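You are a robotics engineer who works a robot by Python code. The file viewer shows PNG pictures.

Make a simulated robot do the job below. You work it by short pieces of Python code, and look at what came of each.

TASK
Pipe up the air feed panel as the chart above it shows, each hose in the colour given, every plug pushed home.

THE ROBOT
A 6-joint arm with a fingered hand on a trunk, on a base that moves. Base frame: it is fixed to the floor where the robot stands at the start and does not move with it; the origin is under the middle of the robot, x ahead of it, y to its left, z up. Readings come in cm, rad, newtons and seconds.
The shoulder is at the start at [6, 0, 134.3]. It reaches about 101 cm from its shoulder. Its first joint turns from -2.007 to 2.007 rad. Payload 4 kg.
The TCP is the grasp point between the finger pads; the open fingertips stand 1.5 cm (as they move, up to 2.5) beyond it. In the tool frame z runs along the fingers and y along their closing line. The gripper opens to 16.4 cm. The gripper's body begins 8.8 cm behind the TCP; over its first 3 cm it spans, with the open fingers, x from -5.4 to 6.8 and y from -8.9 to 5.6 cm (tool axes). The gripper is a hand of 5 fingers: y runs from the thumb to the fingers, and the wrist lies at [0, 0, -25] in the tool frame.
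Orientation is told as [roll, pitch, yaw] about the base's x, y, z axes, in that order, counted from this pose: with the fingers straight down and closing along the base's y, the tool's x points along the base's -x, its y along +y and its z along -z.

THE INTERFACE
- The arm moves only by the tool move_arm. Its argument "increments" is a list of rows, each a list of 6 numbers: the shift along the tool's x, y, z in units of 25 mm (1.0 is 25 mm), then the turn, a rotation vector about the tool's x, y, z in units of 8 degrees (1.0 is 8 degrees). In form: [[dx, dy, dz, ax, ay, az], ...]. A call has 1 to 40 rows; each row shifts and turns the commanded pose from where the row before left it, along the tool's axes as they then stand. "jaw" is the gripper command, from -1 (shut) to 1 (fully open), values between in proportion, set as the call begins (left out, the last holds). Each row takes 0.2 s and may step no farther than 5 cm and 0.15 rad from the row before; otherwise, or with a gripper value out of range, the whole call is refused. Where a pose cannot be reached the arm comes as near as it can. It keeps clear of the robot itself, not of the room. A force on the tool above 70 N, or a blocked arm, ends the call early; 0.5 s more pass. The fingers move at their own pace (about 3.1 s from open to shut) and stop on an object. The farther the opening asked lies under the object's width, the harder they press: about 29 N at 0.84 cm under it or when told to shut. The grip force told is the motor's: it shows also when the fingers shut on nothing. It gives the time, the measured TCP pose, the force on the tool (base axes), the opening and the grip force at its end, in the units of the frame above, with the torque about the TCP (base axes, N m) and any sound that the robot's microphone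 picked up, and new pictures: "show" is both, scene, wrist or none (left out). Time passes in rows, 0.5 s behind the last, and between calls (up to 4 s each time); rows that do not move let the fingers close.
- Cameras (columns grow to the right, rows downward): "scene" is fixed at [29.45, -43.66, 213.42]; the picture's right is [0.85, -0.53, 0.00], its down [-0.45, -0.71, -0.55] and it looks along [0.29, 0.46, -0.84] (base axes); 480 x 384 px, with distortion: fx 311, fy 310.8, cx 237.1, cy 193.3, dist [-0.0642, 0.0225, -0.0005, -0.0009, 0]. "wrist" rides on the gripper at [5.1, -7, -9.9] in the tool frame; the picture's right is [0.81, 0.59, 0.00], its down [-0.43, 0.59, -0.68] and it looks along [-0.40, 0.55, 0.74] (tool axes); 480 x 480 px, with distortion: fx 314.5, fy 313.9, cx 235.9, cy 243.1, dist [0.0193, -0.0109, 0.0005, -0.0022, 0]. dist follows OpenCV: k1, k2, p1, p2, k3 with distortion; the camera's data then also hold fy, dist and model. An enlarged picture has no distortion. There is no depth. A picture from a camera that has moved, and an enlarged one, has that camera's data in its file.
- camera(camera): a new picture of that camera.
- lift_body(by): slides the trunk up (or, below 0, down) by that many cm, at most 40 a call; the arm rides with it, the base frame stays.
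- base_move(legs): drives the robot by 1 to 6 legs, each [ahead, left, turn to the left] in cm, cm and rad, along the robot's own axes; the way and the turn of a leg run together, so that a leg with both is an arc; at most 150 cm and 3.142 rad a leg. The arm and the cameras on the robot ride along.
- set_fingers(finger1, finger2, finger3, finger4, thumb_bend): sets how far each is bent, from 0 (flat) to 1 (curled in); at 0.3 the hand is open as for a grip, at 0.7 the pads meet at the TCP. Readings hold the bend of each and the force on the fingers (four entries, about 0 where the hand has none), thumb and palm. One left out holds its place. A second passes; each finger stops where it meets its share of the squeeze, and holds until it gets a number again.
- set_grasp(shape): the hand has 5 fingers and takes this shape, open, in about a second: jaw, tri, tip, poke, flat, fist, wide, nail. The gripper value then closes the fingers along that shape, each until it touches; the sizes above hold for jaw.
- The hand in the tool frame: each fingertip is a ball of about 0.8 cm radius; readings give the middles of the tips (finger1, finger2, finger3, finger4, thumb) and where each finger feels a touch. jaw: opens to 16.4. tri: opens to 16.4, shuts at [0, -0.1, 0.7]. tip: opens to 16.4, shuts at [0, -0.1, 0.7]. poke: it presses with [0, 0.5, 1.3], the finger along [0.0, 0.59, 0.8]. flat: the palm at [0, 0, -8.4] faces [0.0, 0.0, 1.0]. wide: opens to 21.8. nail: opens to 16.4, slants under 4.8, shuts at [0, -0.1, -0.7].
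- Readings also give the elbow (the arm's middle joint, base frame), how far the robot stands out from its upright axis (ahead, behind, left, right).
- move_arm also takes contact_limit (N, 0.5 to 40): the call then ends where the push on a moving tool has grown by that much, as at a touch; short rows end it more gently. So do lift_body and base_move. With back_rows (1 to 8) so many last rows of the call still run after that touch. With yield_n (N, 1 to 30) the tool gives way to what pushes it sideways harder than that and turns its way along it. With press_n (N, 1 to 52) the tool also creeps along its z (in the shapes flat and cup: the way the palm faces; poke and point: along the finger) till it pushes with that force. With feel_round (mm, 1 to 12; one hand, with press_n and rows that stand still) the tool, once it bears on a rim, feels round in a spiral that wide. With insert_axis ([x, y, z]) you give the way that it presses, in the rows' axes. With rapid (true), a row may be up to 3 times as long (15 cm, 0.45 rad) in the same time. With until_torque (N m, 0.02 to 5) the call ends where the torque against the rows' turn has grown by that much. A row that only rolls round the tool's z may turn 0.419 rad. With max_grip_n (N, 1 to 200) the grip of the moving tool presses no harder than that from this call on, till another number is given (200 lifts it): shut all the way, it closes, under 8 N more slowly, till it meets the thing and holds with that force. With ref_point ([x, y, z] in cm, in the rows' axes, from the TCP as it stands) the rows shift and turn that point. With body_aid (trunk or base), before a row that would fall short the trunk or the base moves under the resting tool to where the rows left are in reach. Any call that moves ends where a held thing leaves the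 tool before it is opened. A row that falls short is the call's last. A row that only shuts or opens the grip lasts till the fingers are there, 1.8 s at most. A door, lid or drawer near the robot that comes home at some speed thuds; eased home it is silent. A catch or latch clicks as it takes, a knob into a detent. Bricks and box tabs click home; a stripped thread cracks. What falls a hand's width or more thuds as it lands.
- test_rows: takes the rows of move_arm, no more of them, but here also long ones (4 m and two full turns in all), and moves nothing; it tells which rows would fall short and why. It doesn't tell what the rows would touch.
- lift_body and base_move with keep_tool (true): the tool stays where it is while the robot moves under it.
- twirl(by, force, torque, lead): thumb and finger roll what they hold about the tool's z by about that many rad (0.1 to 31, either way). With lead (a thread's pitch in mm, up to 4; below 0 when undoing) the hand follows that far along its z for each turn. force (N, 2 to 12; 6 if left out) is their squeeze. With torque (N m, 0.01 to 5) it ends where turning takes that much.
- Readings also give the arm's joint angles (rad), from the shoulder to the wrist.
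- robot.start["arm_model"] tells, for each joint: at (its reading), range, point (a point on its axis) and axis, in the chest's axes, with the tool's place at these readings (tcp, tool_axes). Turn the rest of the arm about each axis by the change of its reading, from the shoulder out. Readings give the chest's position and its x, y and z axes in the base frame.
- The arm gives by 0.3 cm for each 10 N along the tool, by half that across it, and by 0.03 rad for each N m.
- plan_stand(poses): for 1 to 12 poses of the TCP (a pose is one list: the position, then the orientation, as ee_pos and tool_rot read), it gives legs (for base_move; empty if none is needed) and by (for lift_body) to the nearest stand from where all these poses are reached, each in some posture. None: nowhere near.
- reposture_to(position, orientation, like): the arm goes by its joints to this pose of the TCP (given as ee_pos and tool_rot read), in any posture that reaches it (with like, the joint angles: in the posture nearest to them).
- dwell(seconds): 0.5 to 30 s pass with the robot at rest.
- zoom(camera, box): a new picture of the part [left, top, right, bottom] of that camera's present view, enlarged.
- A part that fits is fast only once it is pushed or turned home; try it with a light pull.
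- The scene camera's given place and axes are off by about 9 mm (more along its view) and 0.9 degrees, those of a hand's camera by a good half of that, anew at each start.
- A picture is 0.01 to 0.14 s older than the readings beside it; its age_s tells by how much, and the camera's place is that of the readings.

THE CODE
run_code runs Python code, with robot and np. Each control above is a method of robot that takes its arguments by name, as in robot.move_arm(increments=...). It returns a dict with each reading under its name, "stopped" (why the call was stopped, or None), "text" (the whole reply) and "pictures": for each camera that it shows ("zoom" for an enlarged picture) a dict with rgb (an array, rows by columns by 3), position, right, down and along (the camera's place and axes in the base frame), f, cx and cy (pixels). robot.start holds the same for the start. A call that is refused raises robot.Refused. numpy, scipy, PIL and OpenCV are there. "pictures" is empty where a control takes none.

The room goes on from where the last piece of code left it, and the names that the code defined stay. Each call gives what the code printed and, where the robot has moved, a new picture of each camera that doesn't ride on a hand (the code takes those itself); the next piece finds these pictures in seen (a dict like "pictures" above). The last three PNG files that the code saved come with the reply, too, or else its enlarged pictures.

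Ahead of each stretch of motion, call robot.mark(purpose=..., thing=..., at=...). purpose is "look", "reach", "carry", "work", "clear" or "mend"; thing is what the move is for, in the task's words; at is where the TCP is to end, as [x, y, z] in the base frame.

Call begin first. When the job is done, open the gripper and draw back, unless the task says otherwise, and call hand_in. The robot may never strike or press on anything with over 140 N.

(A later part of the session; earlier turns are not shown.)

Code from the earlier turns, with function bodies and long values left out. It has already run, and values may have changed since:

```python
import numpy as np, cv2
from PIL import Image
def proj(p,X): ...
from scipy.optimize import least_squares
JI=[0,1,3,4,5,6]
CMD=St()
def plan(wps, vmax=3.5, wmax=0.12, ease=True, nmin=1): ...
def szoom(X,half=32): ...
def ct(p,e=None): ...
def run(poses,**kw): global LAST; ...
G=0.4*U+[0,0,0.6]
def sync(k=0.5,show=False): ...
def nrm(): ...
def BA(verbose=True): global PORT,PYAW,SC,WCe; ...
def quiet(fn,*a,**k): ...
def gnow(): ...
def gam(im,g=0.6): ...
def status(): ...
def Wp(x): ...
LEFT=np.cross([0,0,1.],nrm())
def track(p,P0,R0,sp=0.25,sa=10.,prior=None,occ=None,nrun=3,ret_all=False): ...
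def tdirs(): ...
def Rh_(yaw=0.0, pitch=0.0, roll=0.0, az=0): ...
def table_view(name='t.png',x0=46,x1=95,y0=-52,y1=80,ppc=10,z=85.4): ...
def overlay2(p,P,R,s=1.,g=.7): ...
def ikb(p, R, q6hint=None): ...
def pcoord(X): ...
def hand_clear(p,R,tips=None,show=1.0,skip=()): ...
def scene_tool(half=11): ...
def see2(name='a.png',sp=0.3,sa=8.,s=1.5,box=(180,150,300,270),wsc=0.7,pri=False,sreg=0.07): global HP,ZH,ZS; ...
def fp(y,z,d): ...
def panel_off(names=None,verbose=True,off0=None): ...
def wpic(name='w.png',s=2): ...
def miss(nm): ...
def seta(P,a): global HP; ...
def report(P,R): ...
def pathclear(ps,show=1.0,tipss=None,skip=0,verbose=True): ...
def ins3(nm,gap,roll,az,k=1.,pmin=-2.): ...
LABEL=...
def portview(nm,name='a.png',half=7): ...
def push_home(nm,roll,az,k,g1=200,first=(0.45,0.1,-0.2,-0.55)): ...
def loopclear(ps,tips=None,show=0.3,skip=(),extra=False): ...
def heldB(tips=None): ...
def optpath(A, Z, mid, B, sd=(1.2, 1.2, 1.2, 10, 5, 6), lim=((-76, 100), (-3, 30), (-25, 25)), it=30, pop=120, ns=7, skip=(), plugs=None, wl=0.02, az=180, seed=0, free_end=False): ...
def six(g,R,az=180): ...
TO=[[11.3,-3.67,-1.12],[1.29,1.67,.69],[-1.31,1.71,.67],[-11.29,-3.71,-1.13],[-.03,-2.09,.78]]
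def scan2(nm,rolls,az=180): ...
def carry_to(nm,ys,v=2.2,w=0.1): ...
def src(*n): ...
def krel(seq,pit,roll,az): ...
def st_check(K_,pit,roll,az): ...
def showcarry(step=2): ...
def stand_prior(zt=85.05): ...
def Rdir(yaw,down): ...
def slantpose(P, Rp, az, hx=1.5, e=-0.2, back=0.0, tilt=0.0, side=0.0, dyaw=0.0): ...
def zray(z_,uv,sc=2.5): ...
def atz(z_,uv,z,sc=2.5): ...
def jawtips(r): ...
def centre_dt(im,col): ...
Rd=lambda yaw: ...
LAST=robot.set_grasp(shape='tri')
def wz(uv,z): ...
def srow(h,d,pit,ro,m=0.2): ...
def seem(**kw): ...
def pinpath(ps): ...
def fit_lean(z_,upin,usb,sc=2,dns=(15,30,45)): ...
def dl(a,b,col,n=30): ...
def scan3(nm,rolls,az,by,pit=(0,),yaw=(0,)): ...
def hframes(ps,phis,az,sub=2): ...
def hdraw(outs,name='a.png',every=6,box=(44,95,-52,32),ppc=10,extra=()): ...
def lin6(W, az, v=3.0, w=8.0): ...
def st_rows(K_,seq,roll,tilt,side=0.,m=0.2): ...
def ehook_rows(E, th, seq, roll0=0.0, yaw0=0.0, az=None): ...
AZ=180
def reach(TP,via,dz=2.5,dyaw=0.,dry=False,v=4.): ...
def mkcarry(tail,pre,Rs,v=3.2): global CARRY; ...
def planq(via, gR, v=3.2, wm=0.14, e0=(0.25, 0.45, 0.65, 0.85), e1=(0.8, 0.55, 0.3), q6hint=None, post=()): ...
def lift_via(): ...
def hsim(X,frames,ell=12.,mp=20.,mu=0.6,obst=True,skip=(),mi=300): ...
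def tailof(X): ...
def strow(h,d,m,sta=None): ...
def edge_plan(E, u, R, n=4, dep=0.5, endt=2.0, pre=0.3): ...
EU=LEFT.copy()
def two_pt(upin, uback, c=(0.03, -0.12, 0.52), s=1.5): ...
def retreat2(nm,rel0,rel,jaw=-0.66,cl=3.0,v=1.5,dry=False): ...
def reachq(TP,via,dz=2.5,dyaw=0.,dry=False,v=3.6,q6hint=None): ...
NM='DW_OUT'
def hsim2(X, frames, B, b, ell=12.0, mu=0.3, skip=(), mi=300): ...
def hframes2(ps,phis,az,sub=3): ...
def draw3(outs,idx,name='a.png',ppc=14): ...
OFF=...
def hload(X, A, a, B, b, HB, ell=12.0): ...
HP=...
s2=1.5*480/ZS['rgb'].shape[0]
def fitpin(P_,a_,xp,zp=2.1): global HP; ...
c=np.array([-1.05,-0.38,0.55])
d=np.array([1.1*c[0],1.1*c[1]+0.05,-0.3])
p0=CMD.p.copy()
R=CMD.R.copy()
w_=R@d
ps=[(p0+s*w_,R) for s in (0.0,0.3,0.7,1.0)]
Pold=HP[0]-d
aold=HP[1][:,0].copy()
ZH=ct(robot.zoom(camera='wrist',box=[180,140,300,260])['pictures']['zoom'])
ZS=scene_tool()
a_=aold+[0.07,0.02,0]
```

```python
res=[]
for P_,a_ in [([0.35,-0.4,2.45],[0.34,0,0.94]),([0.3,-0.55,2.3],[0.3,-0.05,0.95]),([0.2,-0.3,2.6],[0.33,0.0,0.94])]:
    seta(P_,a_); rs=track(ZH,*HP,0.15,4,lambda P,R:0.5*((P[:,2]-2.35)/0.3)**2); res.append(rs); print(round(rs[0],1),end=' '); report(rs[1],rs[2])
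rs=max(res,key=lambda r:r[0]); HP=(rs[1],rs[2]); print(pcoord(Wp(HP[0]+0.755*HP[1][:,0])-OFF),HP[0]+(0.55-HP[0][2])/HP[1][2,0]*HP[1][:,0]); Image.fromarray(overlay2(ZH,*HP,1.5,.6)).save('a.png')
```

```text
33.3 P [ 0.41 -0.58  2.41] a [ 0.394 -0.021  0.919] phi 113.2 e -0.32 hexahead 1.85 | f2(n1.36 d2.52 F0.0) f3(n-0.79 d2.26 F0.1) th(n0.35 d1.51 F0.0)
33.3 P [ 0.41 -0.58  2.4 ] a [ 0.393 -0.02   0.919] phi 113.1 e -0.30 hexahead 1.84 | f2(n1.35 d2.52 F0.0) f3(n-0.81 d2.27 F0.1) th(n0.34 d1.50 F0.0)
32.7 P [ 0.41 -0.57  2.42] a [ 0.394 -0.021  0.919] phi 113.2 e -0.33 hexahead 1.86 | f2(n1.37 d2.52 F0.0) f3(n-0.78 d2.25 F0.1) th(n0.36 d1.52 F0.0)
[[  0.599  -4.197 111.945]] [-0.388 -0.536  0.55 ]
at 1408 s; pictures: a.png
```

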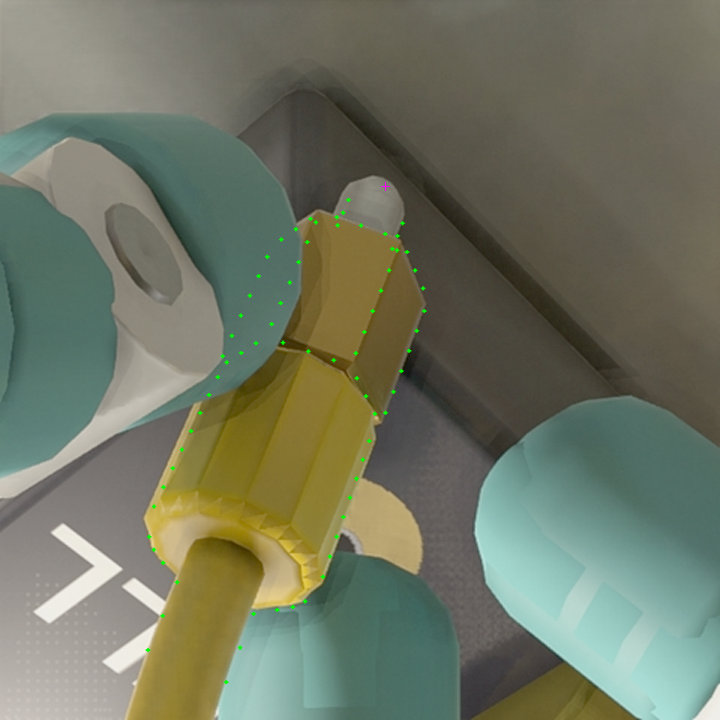

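```python
d=np.array([-0.33,-0.3,0.0]); p=CMD.p+CMD.R@d
quiet(run,[(p,CMD.R.copy())]); quiet(run,[(p,CMD.R.copy())]*2,jaw=-1,max_grip_n=7); status(); tdirs()
if LAST['finger forces'][4]<3: quiet(run,[(p,CMD.R.copy())]); status(); tdirs()
ZH=ct(robot.zoom(camera='wrist',box=[180,140,300,260])['pictures']['zoom']); res=[]
for P_,a_ in [([0.75,-0.3,2.25],[0.42,-0.1,0.9]),([0.65,-0.2,2.3],[0.36,-0.05,0.93])]:
    seta(P_,a_); rs=track(ZH,*HP,0.15,5,lambda P,R:0.5*((P[:,2]-2.3)/0.2)**2); res.append(rs); print(round(rs[0],1),end=' '); report(rs[1],rs[2])
rs=max(res,key=lambda r:r[0]); HP=(rs[1],rs[2]); print(HP[0]+(0.55-HP[0][2])/HP[1][2,0]*HP[1][:,0]); Image.fromarray(overlay2(ZH,*HP,1.5,.6)).save('a.png')
```

```text
t 1410.0 tcp [ 88.06  -4.26 113.11] F [-0.5 -0.2 -0.1] ff [0.0, 4.6, 3.8, 0.0, 6.1] w 1.02  
    f2 [0.71 0.97 0.59]>[-0.17 -0.52  0.14] | f3 [-0.66  0.9   0.72]>[ 0.3  -0.45 -0.21] | th [-0.05 -1.43  0.63]>[ 0.14  0.63 -0.03]
35.9 P [ 0.82 -0.38  2.3 ] a [ 0.424 -0.087  0.901] phi 115.2 e 0.05 hexahead 1.86 | f2(n0.62 d1.35 F4.6) f3(n-0.67 d1.28 F3.8) th(n-0.08 d1.22 F6.1)
36.1 P [ 0.85 -0.39  2.22] a [ 0.415 -0.066  0.908] phi 114.5 e 0.12 hexahead 1.80 | f2(n0.55 d1.37 F4.6) f3(n-0.75 d1.38 F3.8) th(n-0.15 d1.17 F6.1)
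[ 0.083 -0.268  0.55 ]
at 1410 s; pictures: scene, a.png
```

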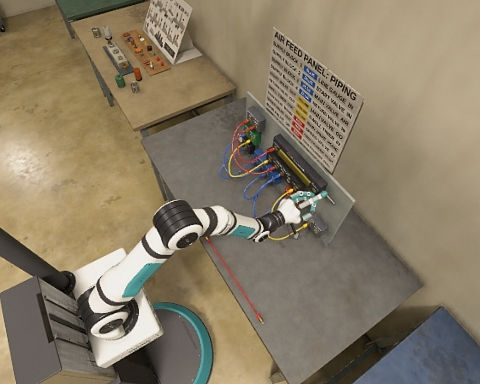

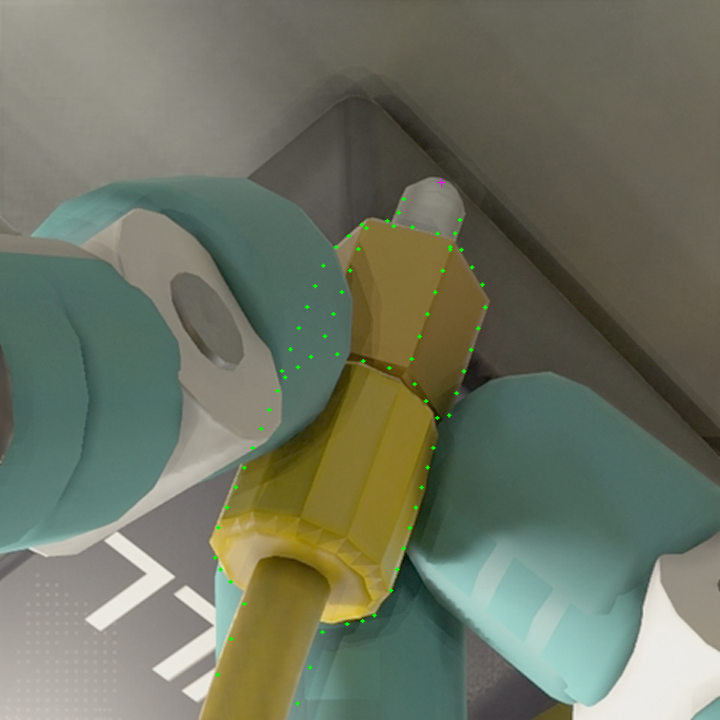

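```python
seta([0.83,-0.38,2.27],[0.42,-0.08,0.903])
def edge_plan(E,u,R,n=4,dep=0.5,endt=1.,pre=0.3):
    # the pin rests on the block's side while the plug swings to the panel's normal
    P,a=HP[0],HP[1][:,0]; c=P+(0.55-P[2])/a[2]*a; L=np.linalg.norm(P+0.755*a-c); aw=R@a; n_=nrm(); th=np.arctan2(aw@u,aw@n_); v=np.cross(u,n_); sv=aw@v; pin=E-0.245*u+dep*n_; out=[]
    for s in np.linspace(0,1,n+1):
        t=th+s*(np.radians(endt)-th); w=sv*(1-s); d=np.sqrt(1-w*w)*(np.sin(t)*u+np.cos(t)*n_)+w*v; out.append((pin-L*d-R@c,R))
    print('lean %.0f across %.0f, L %.2f'%(np.degrees(th),np.degrees(np.arcsin(sv)),L)); return [(out[0][0]-pre*u,R)]+out
OFF=np.array([-0.13,-0.15,0.08]); RE=Rh_(roll=114,pitch=5,yaw=2,az=180); EE=fp(-12.9,97.6,0); HS=edge_plan(EE,EU,RE); pathclear(HS,0.8,(None,)); loopclear(HS,None,1.0)
p=PORT['DW_OUT']+OFF+0.1*nrm()-RE@[0,-0.1,2.35]; print(hand_clear(p-OFF,RE,None,0.8),hand_clear(p-OFF,RE,TO,0.8),np.degrees(ikb(p,RE)[0][JI]).round(0)); loopclear([(p,RE)],None,1.0)
ge=HS[0][0]+RE@G-0.25*EU-0.3*nrm(); A0=six(gnow(),CMD.R,180); A=A0+[-1.5,0,-0.3,0,0,0]; Zs=six(ge,RE,180); print(A0.round(1),Zs.round(1))
M=optpath(A,Zs,[[86.8,-8,108,50,3,0],[87,-13,102,95,5,2]],heldB(),az=180,lim=((-76,130),(-3,30),(-25,25))); print(M.round(1))
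ps,ok=carry_to(NM,[A]+list(M)+[Zs],w=0.125); print(ok)
```

```text
lean 27 across -1, L 2.66
clear {}
loops {}
{'f3-DWELL': 0.61, 'f2-DWELL': 0.72} {'f4-TABLE': 0.12, 'f2-DWELL': 0.56, 'f3-DWELL': 0.58} [  6.  69.  87. -10. -60.  28.]
loops {'ca-DW_IN': (-1.04, 'row 0', 'cam', '13cm')}
[ 88.7  -4.5 113.1   6.    0.5  -0. ] [ 88.6 -15.1  97.6 114.    5.    2. ]
cost 0.80
[[ 87.7  -8.  107.7  42.1   2.    0.6]
 [ 88.1 -11.6 102.7  78.    3.5   1.2]]
rows 18 margin 22 deg, max dq 0.13, min|q5| 56, end q [ 11.  63.  90. -16. -59.  31.]
clear {}
loops {}
True
at 1410 s; pictures: none, as the robot has not moved
```

```python
RE=Rh_(roll=114,pitch=10,yaw=2,az=180); HS=edge_plan(EE,EU,RE); pathclear(HS,0.8,(None,))
p=PORT['DW_OUT']+OFF-1.7*nrm()-RE@G; print(hand_clear(p-OFF,RE,None,0.8),hand_clear(p-OFF,RE,TO,0.8)); loopclear([(p,RE)],None,1.0)
ge=HS[0][0]+RE@G-0.25*EU-0.35*nrm(); Zs=six(ge,RE,180); M=np.array([[87.2,-8,107.7,42,4,0.6],[87.1,-12.5,102.2,82,7.5,1.3],[87.4,-14.9,98.8,108,9.5,2]])
ps,ok=carry_to(NM,[A]+list(M)+[Zs],w=0.125); pe=HP[0]+HP[1][:,0]; print(np.array([pcoord(p-OFF+R@pe)[0] for p,R in ps]).round(1)[[0,1,2,3,-6,-5,-4,-3,-2,-1]])
if ok:
    robot.mark(purpose='carry',thing='yellow hose plug to the edge beside DWELL TIMER OUT',at=list(map(float,ps[-1][0])))
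    quiet(run,ps); status(); tdirs(); sync(0.5); OFF=panel_off(); see2(sp=0.12,sa=5,box=(190,140,310,260)); portview('DW_IN','b.png',half=30)
```

```text
lean 27 across 3, L 2.66
clear {}
{'f3-DWELL': 0.61, 'f2-DWELL': 0.67} {'f4-TABLE': 0.3, 'f2-DWELL': 0.43, 'f3-DWELL': 0.55}
loops {'ca-DW_IN': (-0.66, 'row 0', 'cam', '13cm')}
rows 18 margin 25 deg, max dq 0.14, min|q5| 52, end q [ 11.  60.  91. -17. -52.  32.]
clear {}
loops {}
[[ -0.3  -4.4 111.6]
 [ -0.8  -4.4 111.2]
 [ -0.9  -4.6 110.3]
 [ -0.9  -5.2 109.3]
 [ -1.1 -11.4 101. ]
 [ -1.1 -12.1 100.2]
 [ -1.  -12.8  99.5]
 [ -0.8 -13.3  98.6]
 [ -0.2 -13.5  97.9]
 [  0.4 -13.6  97.6]]
t 1414.1 tcp [ 87.97 -15.21  98.13] F [-0.1  0.2  0.4] ff [0.1, 4.5, 4.1, 0.0, 6.3] w 1.0  
    f2 [0.82 0.91 0.67]>[-0.33 -0.31  0.05] | f3 [-0.58  0.91  0.7 ]>[ 0.27 -0.37 -0.21] | th [-0.02 -1.3   0.55]>[0.12 0.47 0.07]
DW_OUT [ 0.02 -0.12  0.04] 100% => off [-0.03 -0.11  0.05] sd [0.14 0.04 0.04]
scores [53.4, 53.4] sreg [-0.04  0.07] P [ 0.83 -0.36  2.26] a [ 0.407 -0.077  0.91 ] phi 114.1 e 0.04 hexahead 1.83 | f2(n0.64 d1.32 F4.5) f3(n-0.65 d1.29 F4.1) th(n-0.08 d1.08 F6.3)
at 1414 s; pictures: scene, a.png, b.png
```

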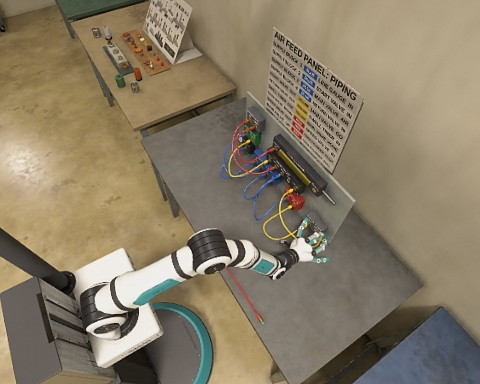

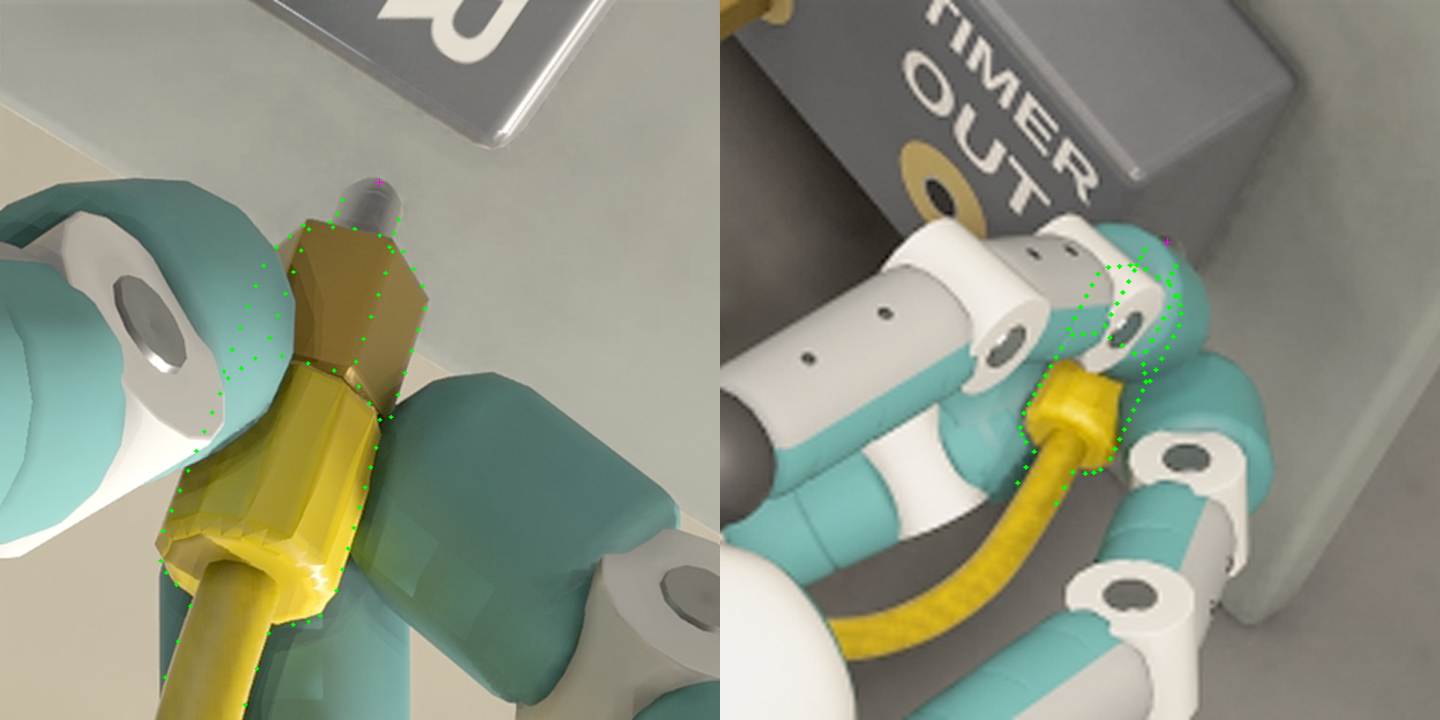

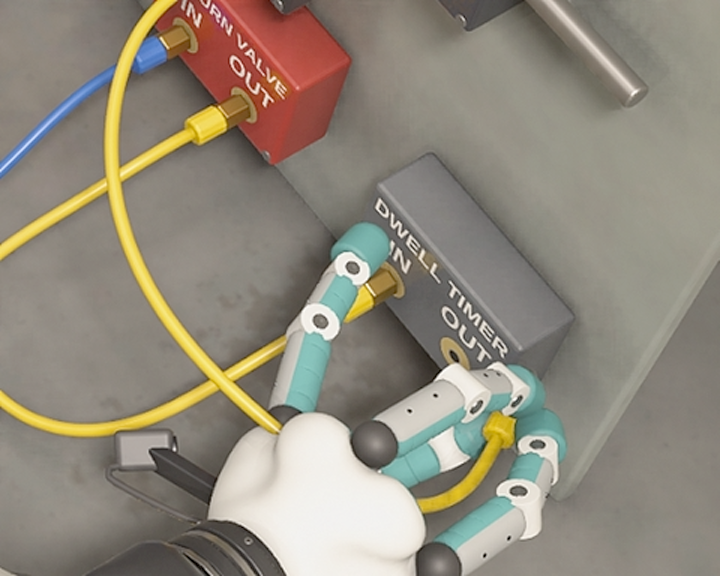

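```python
EE=fp(-12.9,97.5,0); HS=edge_plan(EE,EU,RE,endt=1.5); c=pathclear(HS,0.8,(None,))
robot.mark(purpose='work',thing='yellow hose plug: straighten in the fingers on the block edge',at=list(map(float,HS[-1][0])))
quiet(run,HS); status(); tdirs()
a_=RE.T@nrm()+[0.04,0,0]; seta(np.array([0,-0.15,0.55])+1.85*a_,a_); see2(sp=0.1,sa=4,pri=True); aw=CMD.R@HP[1][:,0]; print('left %.1f up %.1f'%(np.degrees(aw@LEFT),np.degrees(aw[2])),pcoord(Wp(HP[0]+0.755*HP[1][:,0])-OFF))
```

```text
lean 26 across 4, L 2.64
clear {}
t 1415.7 tcp [ 88.13 -13.52  97.81] F [-1.1 -1.1 -0.2] ff [0.1, 3.5, 3.2, 0.1, 4.4] w 0.96  
    f2 [0.82 0.88 0.56]>[-0.36 -0.47  0.12] | f3 [-0.6   0.87  0.62]>[ 0.34 -0.47 -0.01] | th [-0.04 -1.17  0.62]>[ 0.15  0.28 -0.02]
scores [33.7, 33.4] sreg [-0.08 -0.04] P [-0.04  0.09  2.44] a [-0.004  0.105  0.994] phi 89.7 e -0.07 hexahead 1.85 | f2(n0.85 d1.30 F3.5) f3(n-0.57 d1.12 F3.2) th(n-0.01 d1.06 F4.4)
left -0.7 up -4.6 [[  0.524 -13.37   97.347]]
at 1416 s; pictures: scene, a.png
```

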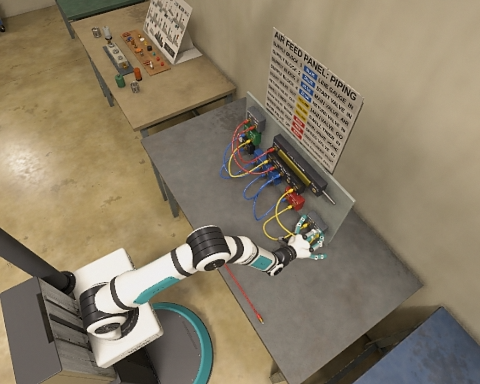

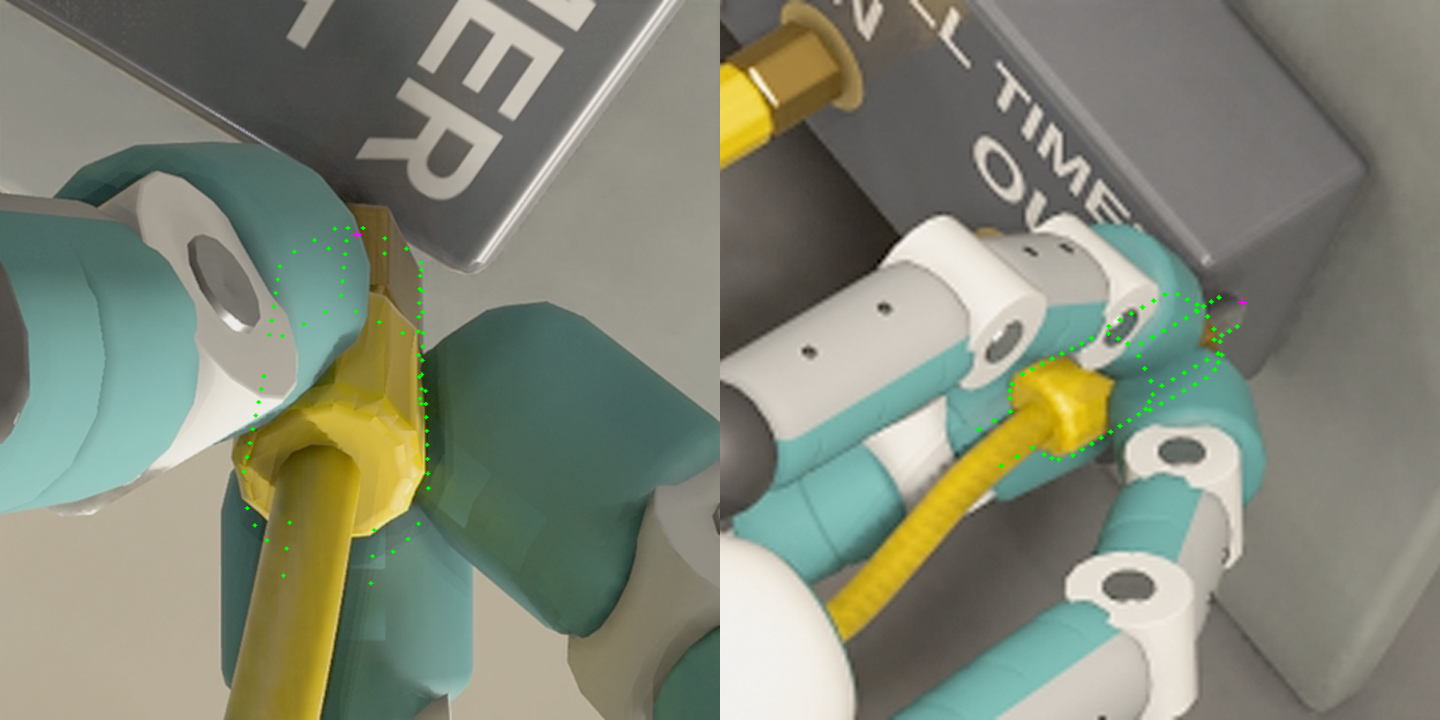

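```python
quiet(run,[(CMD.p-0.05*LEFT,CMD.R.copy())]*2,max_grip_n=16); status(); tdirs()
seta([0.08,0.05,2.62],[0.04,0.1,0.994]); see2(sp=0.08,sa=3,pri=True,wsc=0.5); aw=CMD.R@HP[1][:,0]; print('left %.1f up %.1f'%(np.degrees(aw@LEFT),np.degrees(aw[2])),pcoord(Wp(HP[0]+0.755*HP[1][:,0])-OFF))
```

```text
t 1421.1 tcp [ 88.13 -13.57  97.81] F [-0.7 -1.4  0. ] ff [0.0, 7.4, 7.1, 0.1, 8.8] w 0.82  
    f2 [0.64 0.88 0.66]>[-0.36 -0.41 -0.06] | f3 [-0.6   0.87  0.62]>[ 0.41 -0.34 -0.06] | th [-0.04 -1.1   0.6 ]>[0.05 0.15 0.01]
scores [24.5, 24.5] sreg [-0.04  0.01] P [-0.23  0.19  2.71] a [-0.08   0.126  0.989] phi 85.4 e -0.05 hexahead 2.12 | f2(n0.70 d1.18 F7.4) f3(n-0.54 d1.08 F7.1) th(n0.02 d1.01 F8.8)
left -5.1 up -5.2 [[  0.8   -13.679  97.306]]
at 1421 s; pictures: scene, a.png
```

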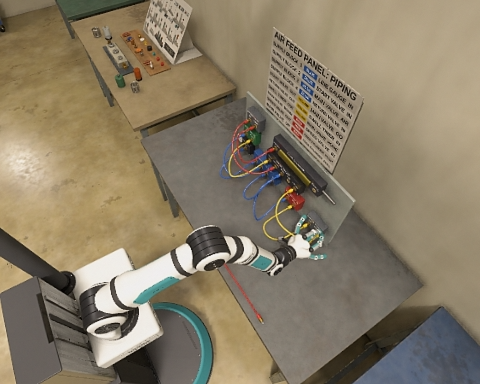

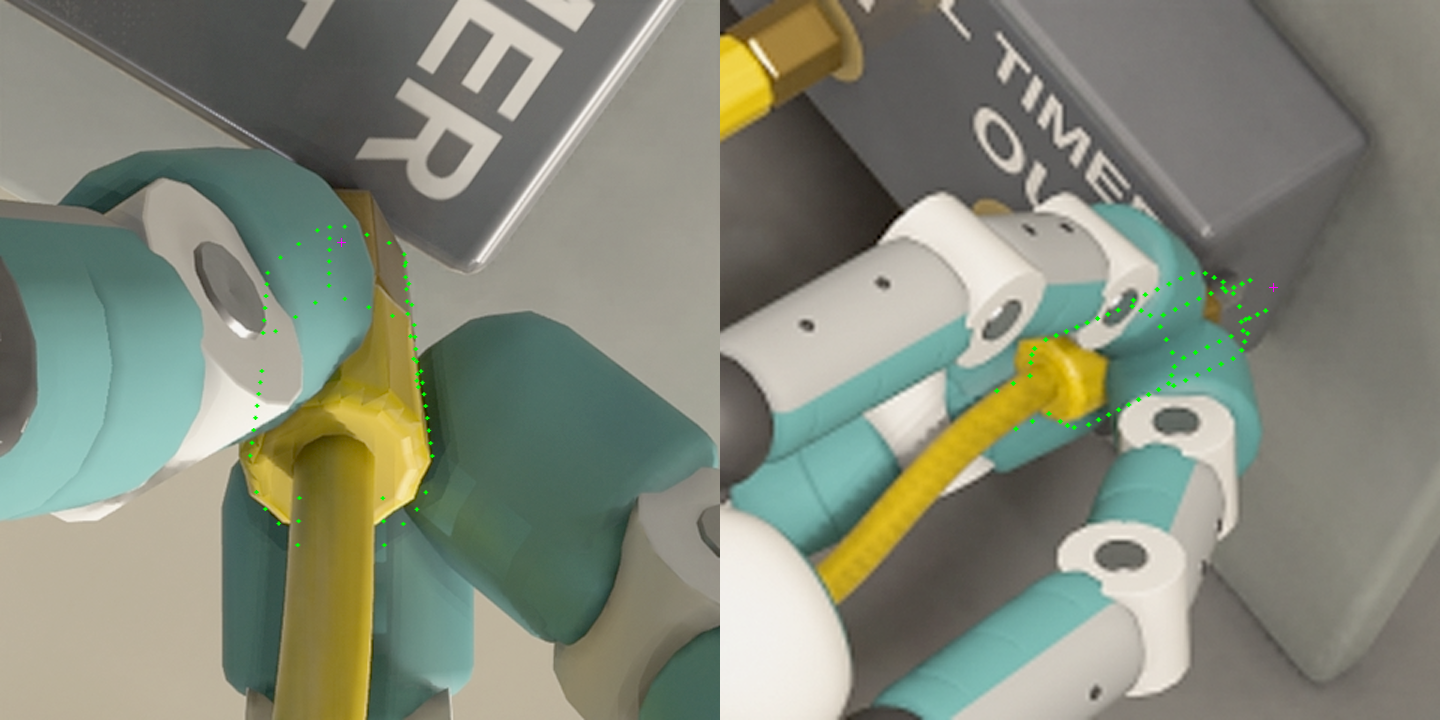

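```python
res=[]
for P_,a_ in [([0.05,-0.35,2.4],[0.0,-0.1,1]),([0.1,-0.2,2.5],[0.03,-0.03,1]),([0.0,-0.5,2.35],[-0.03,-0.17,1])]:
    seta(P_,a_); im=see2(sp=0.08,sa=3,wsc=0.6,name=None); res.append((HP,im))
Image.fromarray(res[0][1]).save('a.png'); HP=res[0][0]
z_=szoom(Wp(HP[0]),4); Image.fromarray(gam(z_['rgb'],.55)).resize((960,768),Image.LANCZOS).save('b.png')
```

```text
scores [37.8, 37.4] sreg [ 0.02 -0.02] P [-0.02 -0.2   2.58] a [-0.036  0.064  0.997] phi 87.9 e 0.06 hexahead 1.95 | f2(n0.59 d1.34 F7.4) f3(n-0.65 d1.36 F7.1) th(n-0.09 d0.77 F8.8)
scores [37.2, 37.2] sreg [0.   0.02] P [-0.09 -0.03  2.53] a [-0.07   0.125  0.99 ] phi 86.0 e 0.05 hexahead 1.91 | f2(n0.60 d1.29 F7.4) f3(n-0.64 d1.30 F7.1) th(n-0.08 d0.82 F8.8)
scores [37.8, 36.5] sreg [ 0.04 -0.04] P [-0.03 -0.31  2.58] a [-0.043  0.021  0.999] phi 87.5 e 0.06 hexahead 1.95 | f2(n0.59 d1.37 F7.4) f3(n-0.65 d1.39 F7.1) th(n-0.09 d0.75 F8.8)
at 1421 s; pictures: a.png, b.png
```

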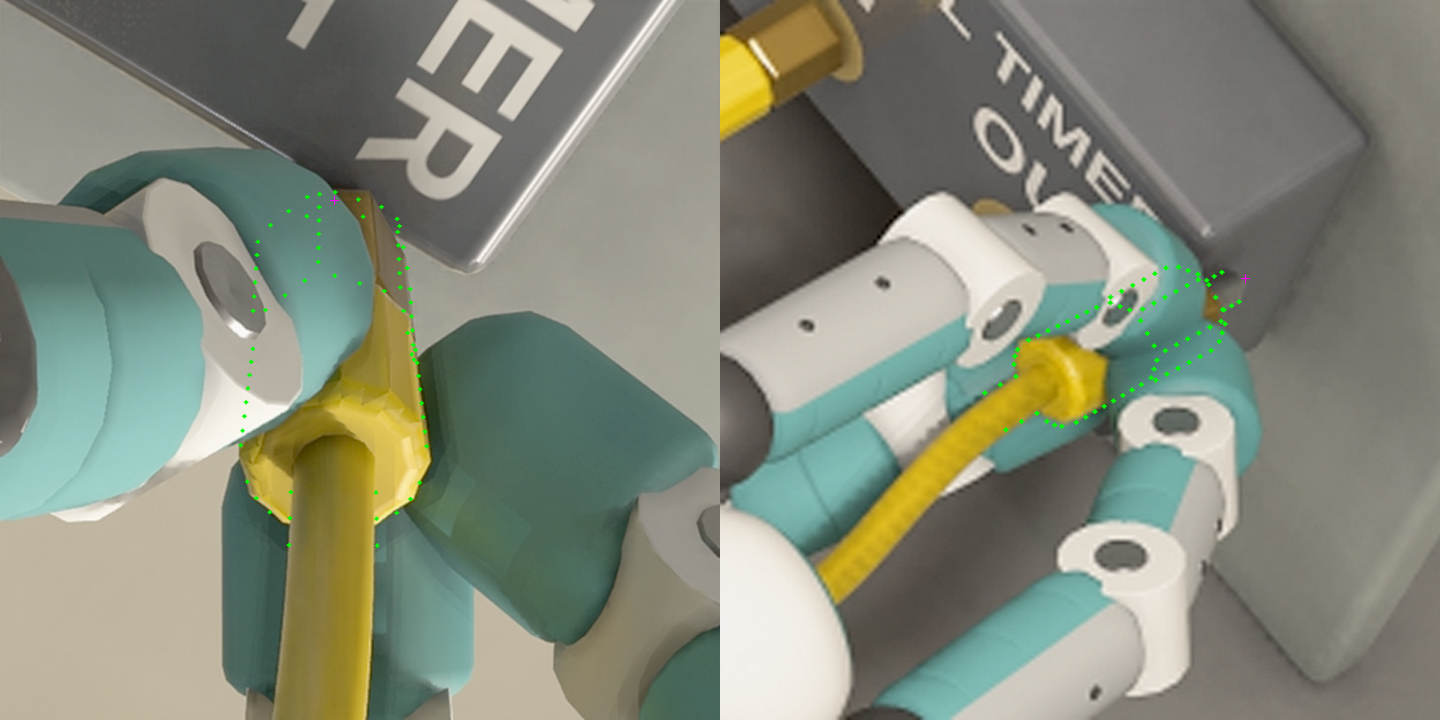

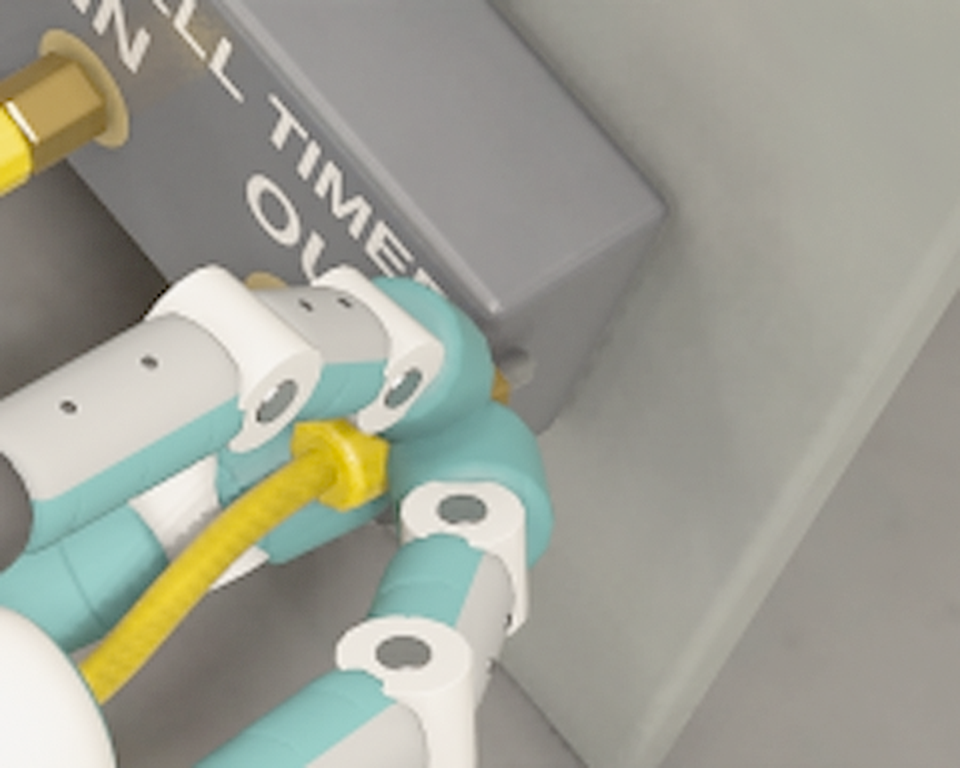

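```python
seta([-0.05,-0.08,2.62],[-0.035,0.05,1]); ROLL=117; scan2(NM,[112,117,121],AZ); Zs=six(*ins3(NM,1.0,ROLL,AZ,1),AZ); A0=six(gnow(),CMD.R,AZ); A=A0+[-1.6,-0.15,0,0,0,0]; print(A0.round(1),Zs.round(1))
M=[np.r_[Zs[0]-0.1,-11.0,96.6,ROLL,8,2],np.r_[Zs[0],Zs[1],94.5,ROLL,Zs[4]+2.5,Zs[5]]]
ps,ok=carry_to(NM,[A]+M+[Zs],v=1.5); print(ok); pe=HP[0]+HP[1][:,0]; print(np.array([pcoord(p-OFF+R@pe)[0] for p,R in ps]).round(1))
```

```text
112 [  6.  70.  86. -11. -65.  26.] m16 {} loops {'ca-DW_IN': (-1.38, 'row 0', 'cam', '13cm')}
117 [  6.  70.  86. -11. -65.  31.] m16 {} loops {'ca-DW_IN': (-1.22, 'row 0', 'cam', '13cm')}
121 [  7.  71.  86. -11. -65.  36.] m16 {} loops {'ca-DW_IN': (-0.87, 'row 0', 'cam', '13cm')}
[ 88.7 -13.5  97.5 114.   10.    2. ] [ 86.7 -10.4  93.6 117.    1.6   3.1]
rows 8 margin 13 deg, max dq 0.06, min|q5| 53, end q [  7.  69.  90. -11. -68.  31.]
clear {}
loops {'ca-DW_IN': (-1.8, 'row 7', 'cam', '15cm')}
True
[[  0.4 -13.4  97.1]
 [ -0.6 -13.5  97.1]
 [ -0.9 -12.9  97. ]
 [ -1.1 -11.4  96.5]
 [ -1.1 -10.7  95.9]
 [ -1.  -10.3  94.7]
 [ -1.  -10.3  93.9]
 [ -1.  -10.3  93.5]]
at 1421 s; pictures: none, as the robot has not moved
```

```python
robot.mark(purpose='carry',thing='yellow hose plug to '+LABEL[NM],at=list(map(float,ps[-1][0])))
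quiet(run,ps); status(); tdirs(); sync(0.5); OFF=panel_off(); see2(sp=.07,sa=3,wsc=0.7); miss(NM); portview('DW_IN','b.png',half=30)
```

```text
t 1423.2 tcp [ 86.13 -10.58  93.76] F [ 0.1 -1.   1. ] ff [0.0, 6.9, 6.1, 0.0, 8.3] w 0.91  
    f2 [0.64 0.88 0.66]>[-0.34 -0.43 -0.09] | f3 [-0.6   0.87  0.62]>[ 0.5  -0.41 -0.05] | th [-0.02 -1.08  0.5 ]>[0.04 0.26 0.01]
no rings seen
scores [40.7, 40.7] sreg [-0.02 -0.02] P [ 0.14 -0.41  2.58] a [ 0.036 -0.019  0.999] phi 92.1 e 0.07 hexahead 2.02 | f2(n0.57 d1.38 F6.9) f3(n-0.67 d1.41 F6.1) th(n-0.09 d0.71 F8.3)
pin end: gap 1.13 left 0.53 up -0.27 | tilt left 5.4 up -1.7
at 1423 s; pictures: scene, a.png, b.png
```

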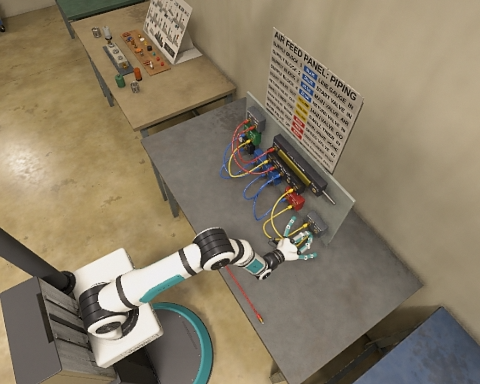

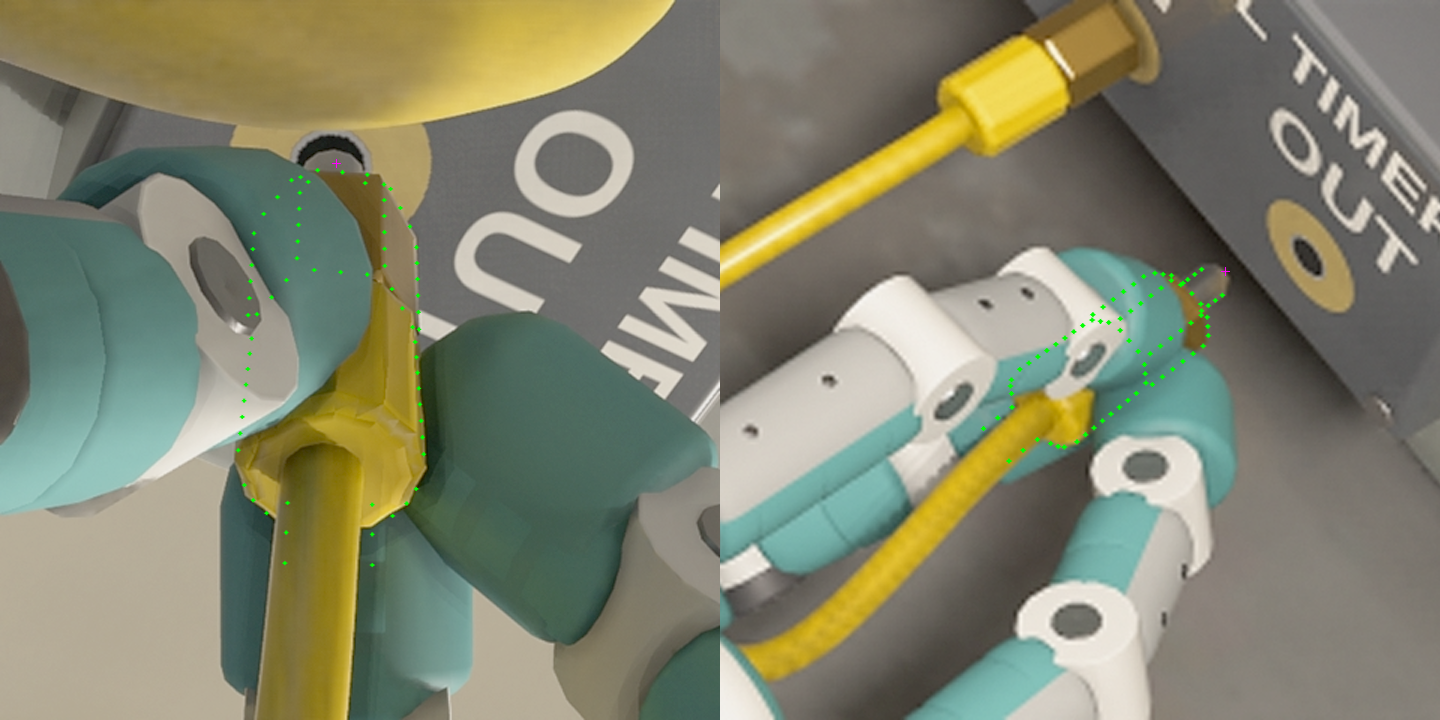

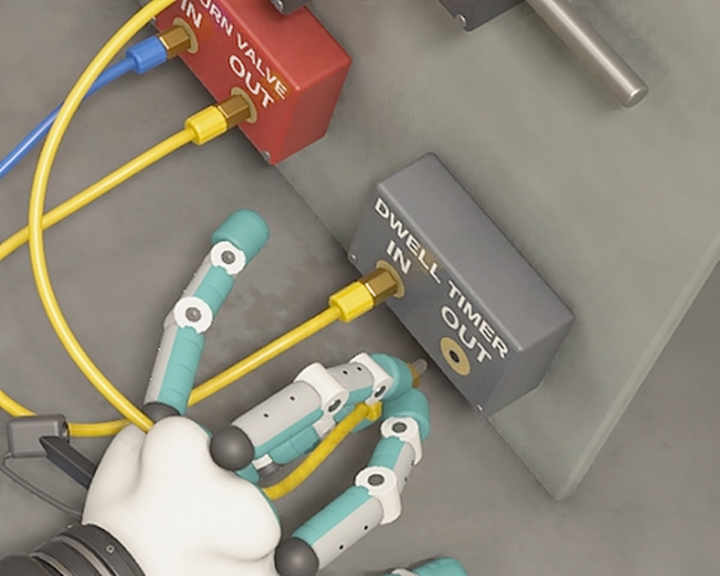

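```python
def off_from(uv,s=1.5):
    # shift OFF across the line of sight so that the port falls on this pixel of ZH
    X=CMD.R.T@(PORT[NM]+OFF-CMD.p); f=lambda d:np.r_[(proj(ZH,X+d)[0]*s-uv),d/0.02*0.1]; d=least_squares(f,np.zeros(3)).x; print('port seen at',(proj(ZH,X)[0]*s).round(0),'shift',(CMD.R@d).round(2)); return OFF+CMD.R@d
OFF=off_from(np.array([333,159.])); miss(NM); ROLL=117; scan2(NM,[ROLL],AZ)
g,R=ins3(NM,0.45,ROLL,AZ,0.7); print(six(g,R,180).round(1))
robot.mark(purpose='work',thing='yellow hose plug into '+LABEL[NM],at=list(map(float,PORT[NM]-1.8*nrm())))
quiet(run,plan([(g,R)],1.0,0.06,False)); status(); OFF=panel_off(); see2(sp=.06,sa=2.5); miss(NM)
```

```text
port seen at [335. 163.] shift [ 0.01  0.02 -0.03]
pin end: gap 1.15 left 0.51 up -0.23 | tilt left 5.4 up -1.7
117 [  4.  71.  86.  -3. -67.  28.] m14 {} loops {'pa-DW_IN': (0.05, 'row 0', 'palm', '9cm'), 'ca-DW_IN': (0.13, 'row 0', 'cam', '13cm')}
[ 87.3 -10.6  93.7 117.   -0.   -1.7]
t 1424.2 tcp [ 86.72 -10.68  93.86] F [0.7 0.4 0.8] ff [0.0, 6.6, 6.0, 0.0, 7.8] w 0.92  
DW_OUT [ 0.04 -0.07  0.08] 58% => off [ 0.01 -0.06  0.06] sd [0.19 0.12 0.09]
scores [19.9, 19.9] sreg [0.03 0.06] P [ 0.24 -0.34  2.58] a [0.074 0.008 0.997] phi 94.2 e 0.05 hexahead 2.02 | f2(n0.54 d1.34 F6.6) f3(n-0.55 d1.29 F6.0) th(n-0.10 d0.74 F7.8)
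pin end: gap 0.48 left 0.03 up 0.10 | tilt left 1.9 up 2.3
at 1424 s; pictures: scene, a.png
```

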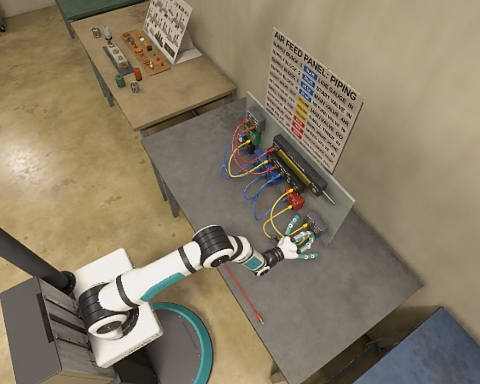

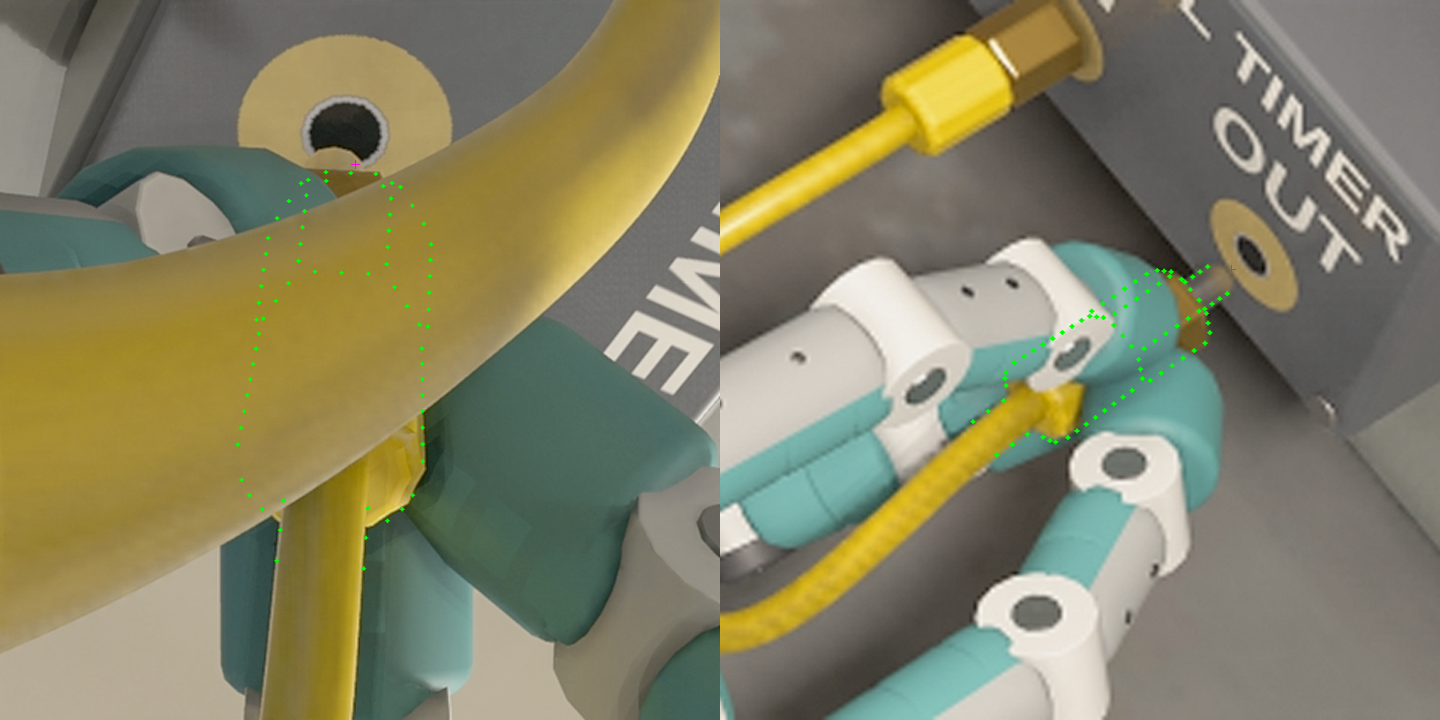

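```python
seta([0.14,-0.41,2.58],[0.036,-0.019,1]); miss(NM)
ok=push_home(NM,ROLL,AZ,0.7,g1=16,first=(0.2,-0.05,-0.3,-0.55)); print(ok); portview(NM,'b.png',half=12); wpic('a.png')
```

```text
pin end: gap 0.48 left -0.04 up -0.05 | tilt left 0.7 up -0.0
t 1425.5 tcp [ 87.75 -10.6   93.91] F [-4.4 -0.5  0.6] ff [0.1, 10.9, 9.1, 0.0, 13.1] w 0.9  
t 1426.8 tcp [ 88.8  -10.58  93.91] F [-14.7  -0.7   1.4] ff [0.1, 22.4, 19.0, 0.1, 28.8] w 0.99  ['heard: snap']
t 1427.7 tcp [ 87.89 -10.59  93.91] F [4.4 0.1 1.1] ff [0.0, 15.9, 14.8, 0.1, 24.0] w 0.96  
gap at the pull -0.70
True
at 1428 s; pictures: scene, b.png, a.png
```

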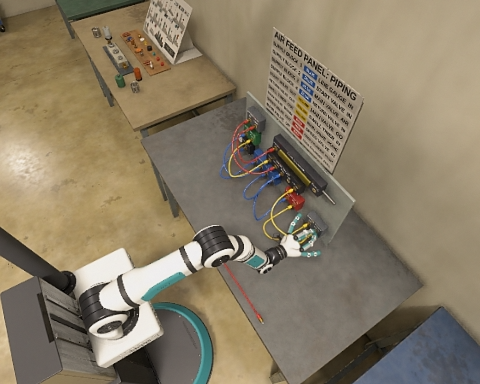

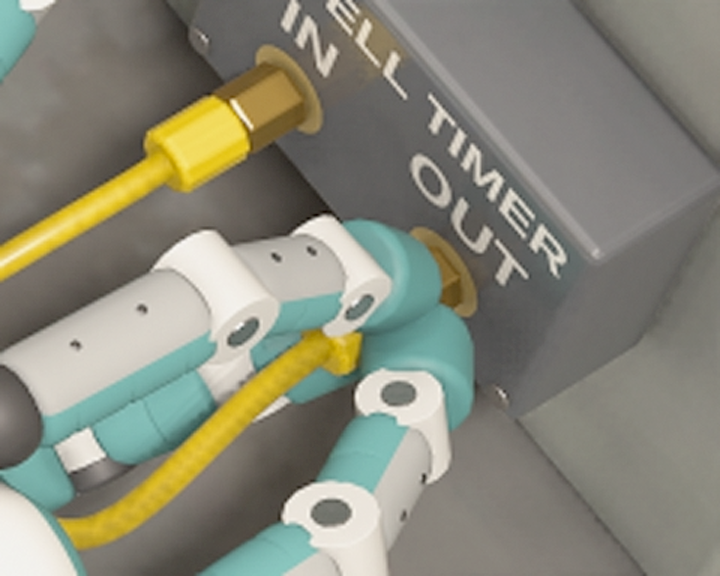

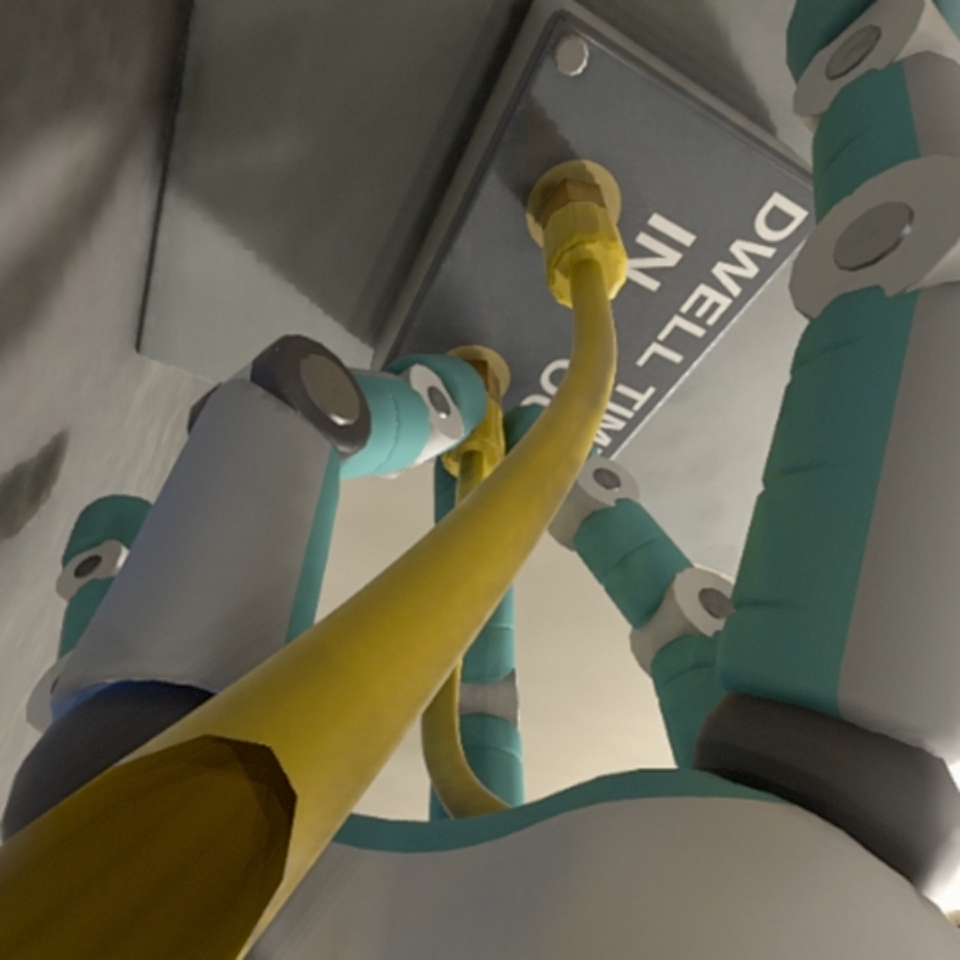

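```python
rel0=np.array([0.1,0,0,-5,6,0]); rel=[[-2.5,0,0.1,-3,13,1],[-6,-1.5,0.8,-2,16,3],[-11,-4,2,-5,20,2],[-17,-6,5,-12,28,0]]
retreat2(NM,rel0,rel,dry=True); print(LAST['joint angles'])
```

```text
rows 15 margin 22 deg, max dq 0.14, min|q5| 44, end q [ 14.  36. 125. -17. -44.  21.]
clear {'th-plug DW_OUT': (0.22, 0)}
loops {'ca-DW_IN': (-0.87, 'row 1', 'cam', '14cm')}
not run
[0.077, 1.237, 0.0, 1.501, -0.065, -1.168, 0.499]
at 1428 s; pictures: none, as the robot has not moved
```

```python
rel=[[-1.0,0,0,-3,13,1],[-3,0,0.2,-2,16,2],[-6,-1.5,0.8,-2,18,3],[-11,-4,2,-5,21,2],[-17,-6,5,-12,28,0]]
retreat2(NM,np.array([0.1,0,0,-5,6,0]),rel); print(np.degrees(LAST['joint angles']).round(0))
portview('HOME','a.png',half=45); table_view('c.png',y0=-40,y1=35,ppc=12)
```

```text
rows 16 margin 22 deg, max dq 0.15, min|q5| 44, end q [ 14.  36. 125. -17. -44.  21.]
clear {'th-plug DW_OUT': (0.21, 2)}
loops {'ca-DW_IN': (-0.73, 'row 0', 'cam', '13cm')}
t 1428.8 tcp [ 88.02 -10.57  93.98] F [ 0.2  0.1 -0.3] ff [0.0, 0.0, 0.1, 0.1, 0.0] w 2.79  
t 1437.1 tcp [ 71.06 -16.55  99.19] F [-0.6 -0.8 -0.3] ff [0.1, 0.1, 0.1, 0.0, 0.1] w 2.73  
[ 14.  37.   0. 124. -17. -44.  21.]
at 1437 s; pictures: scene, a.png, c.png
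```

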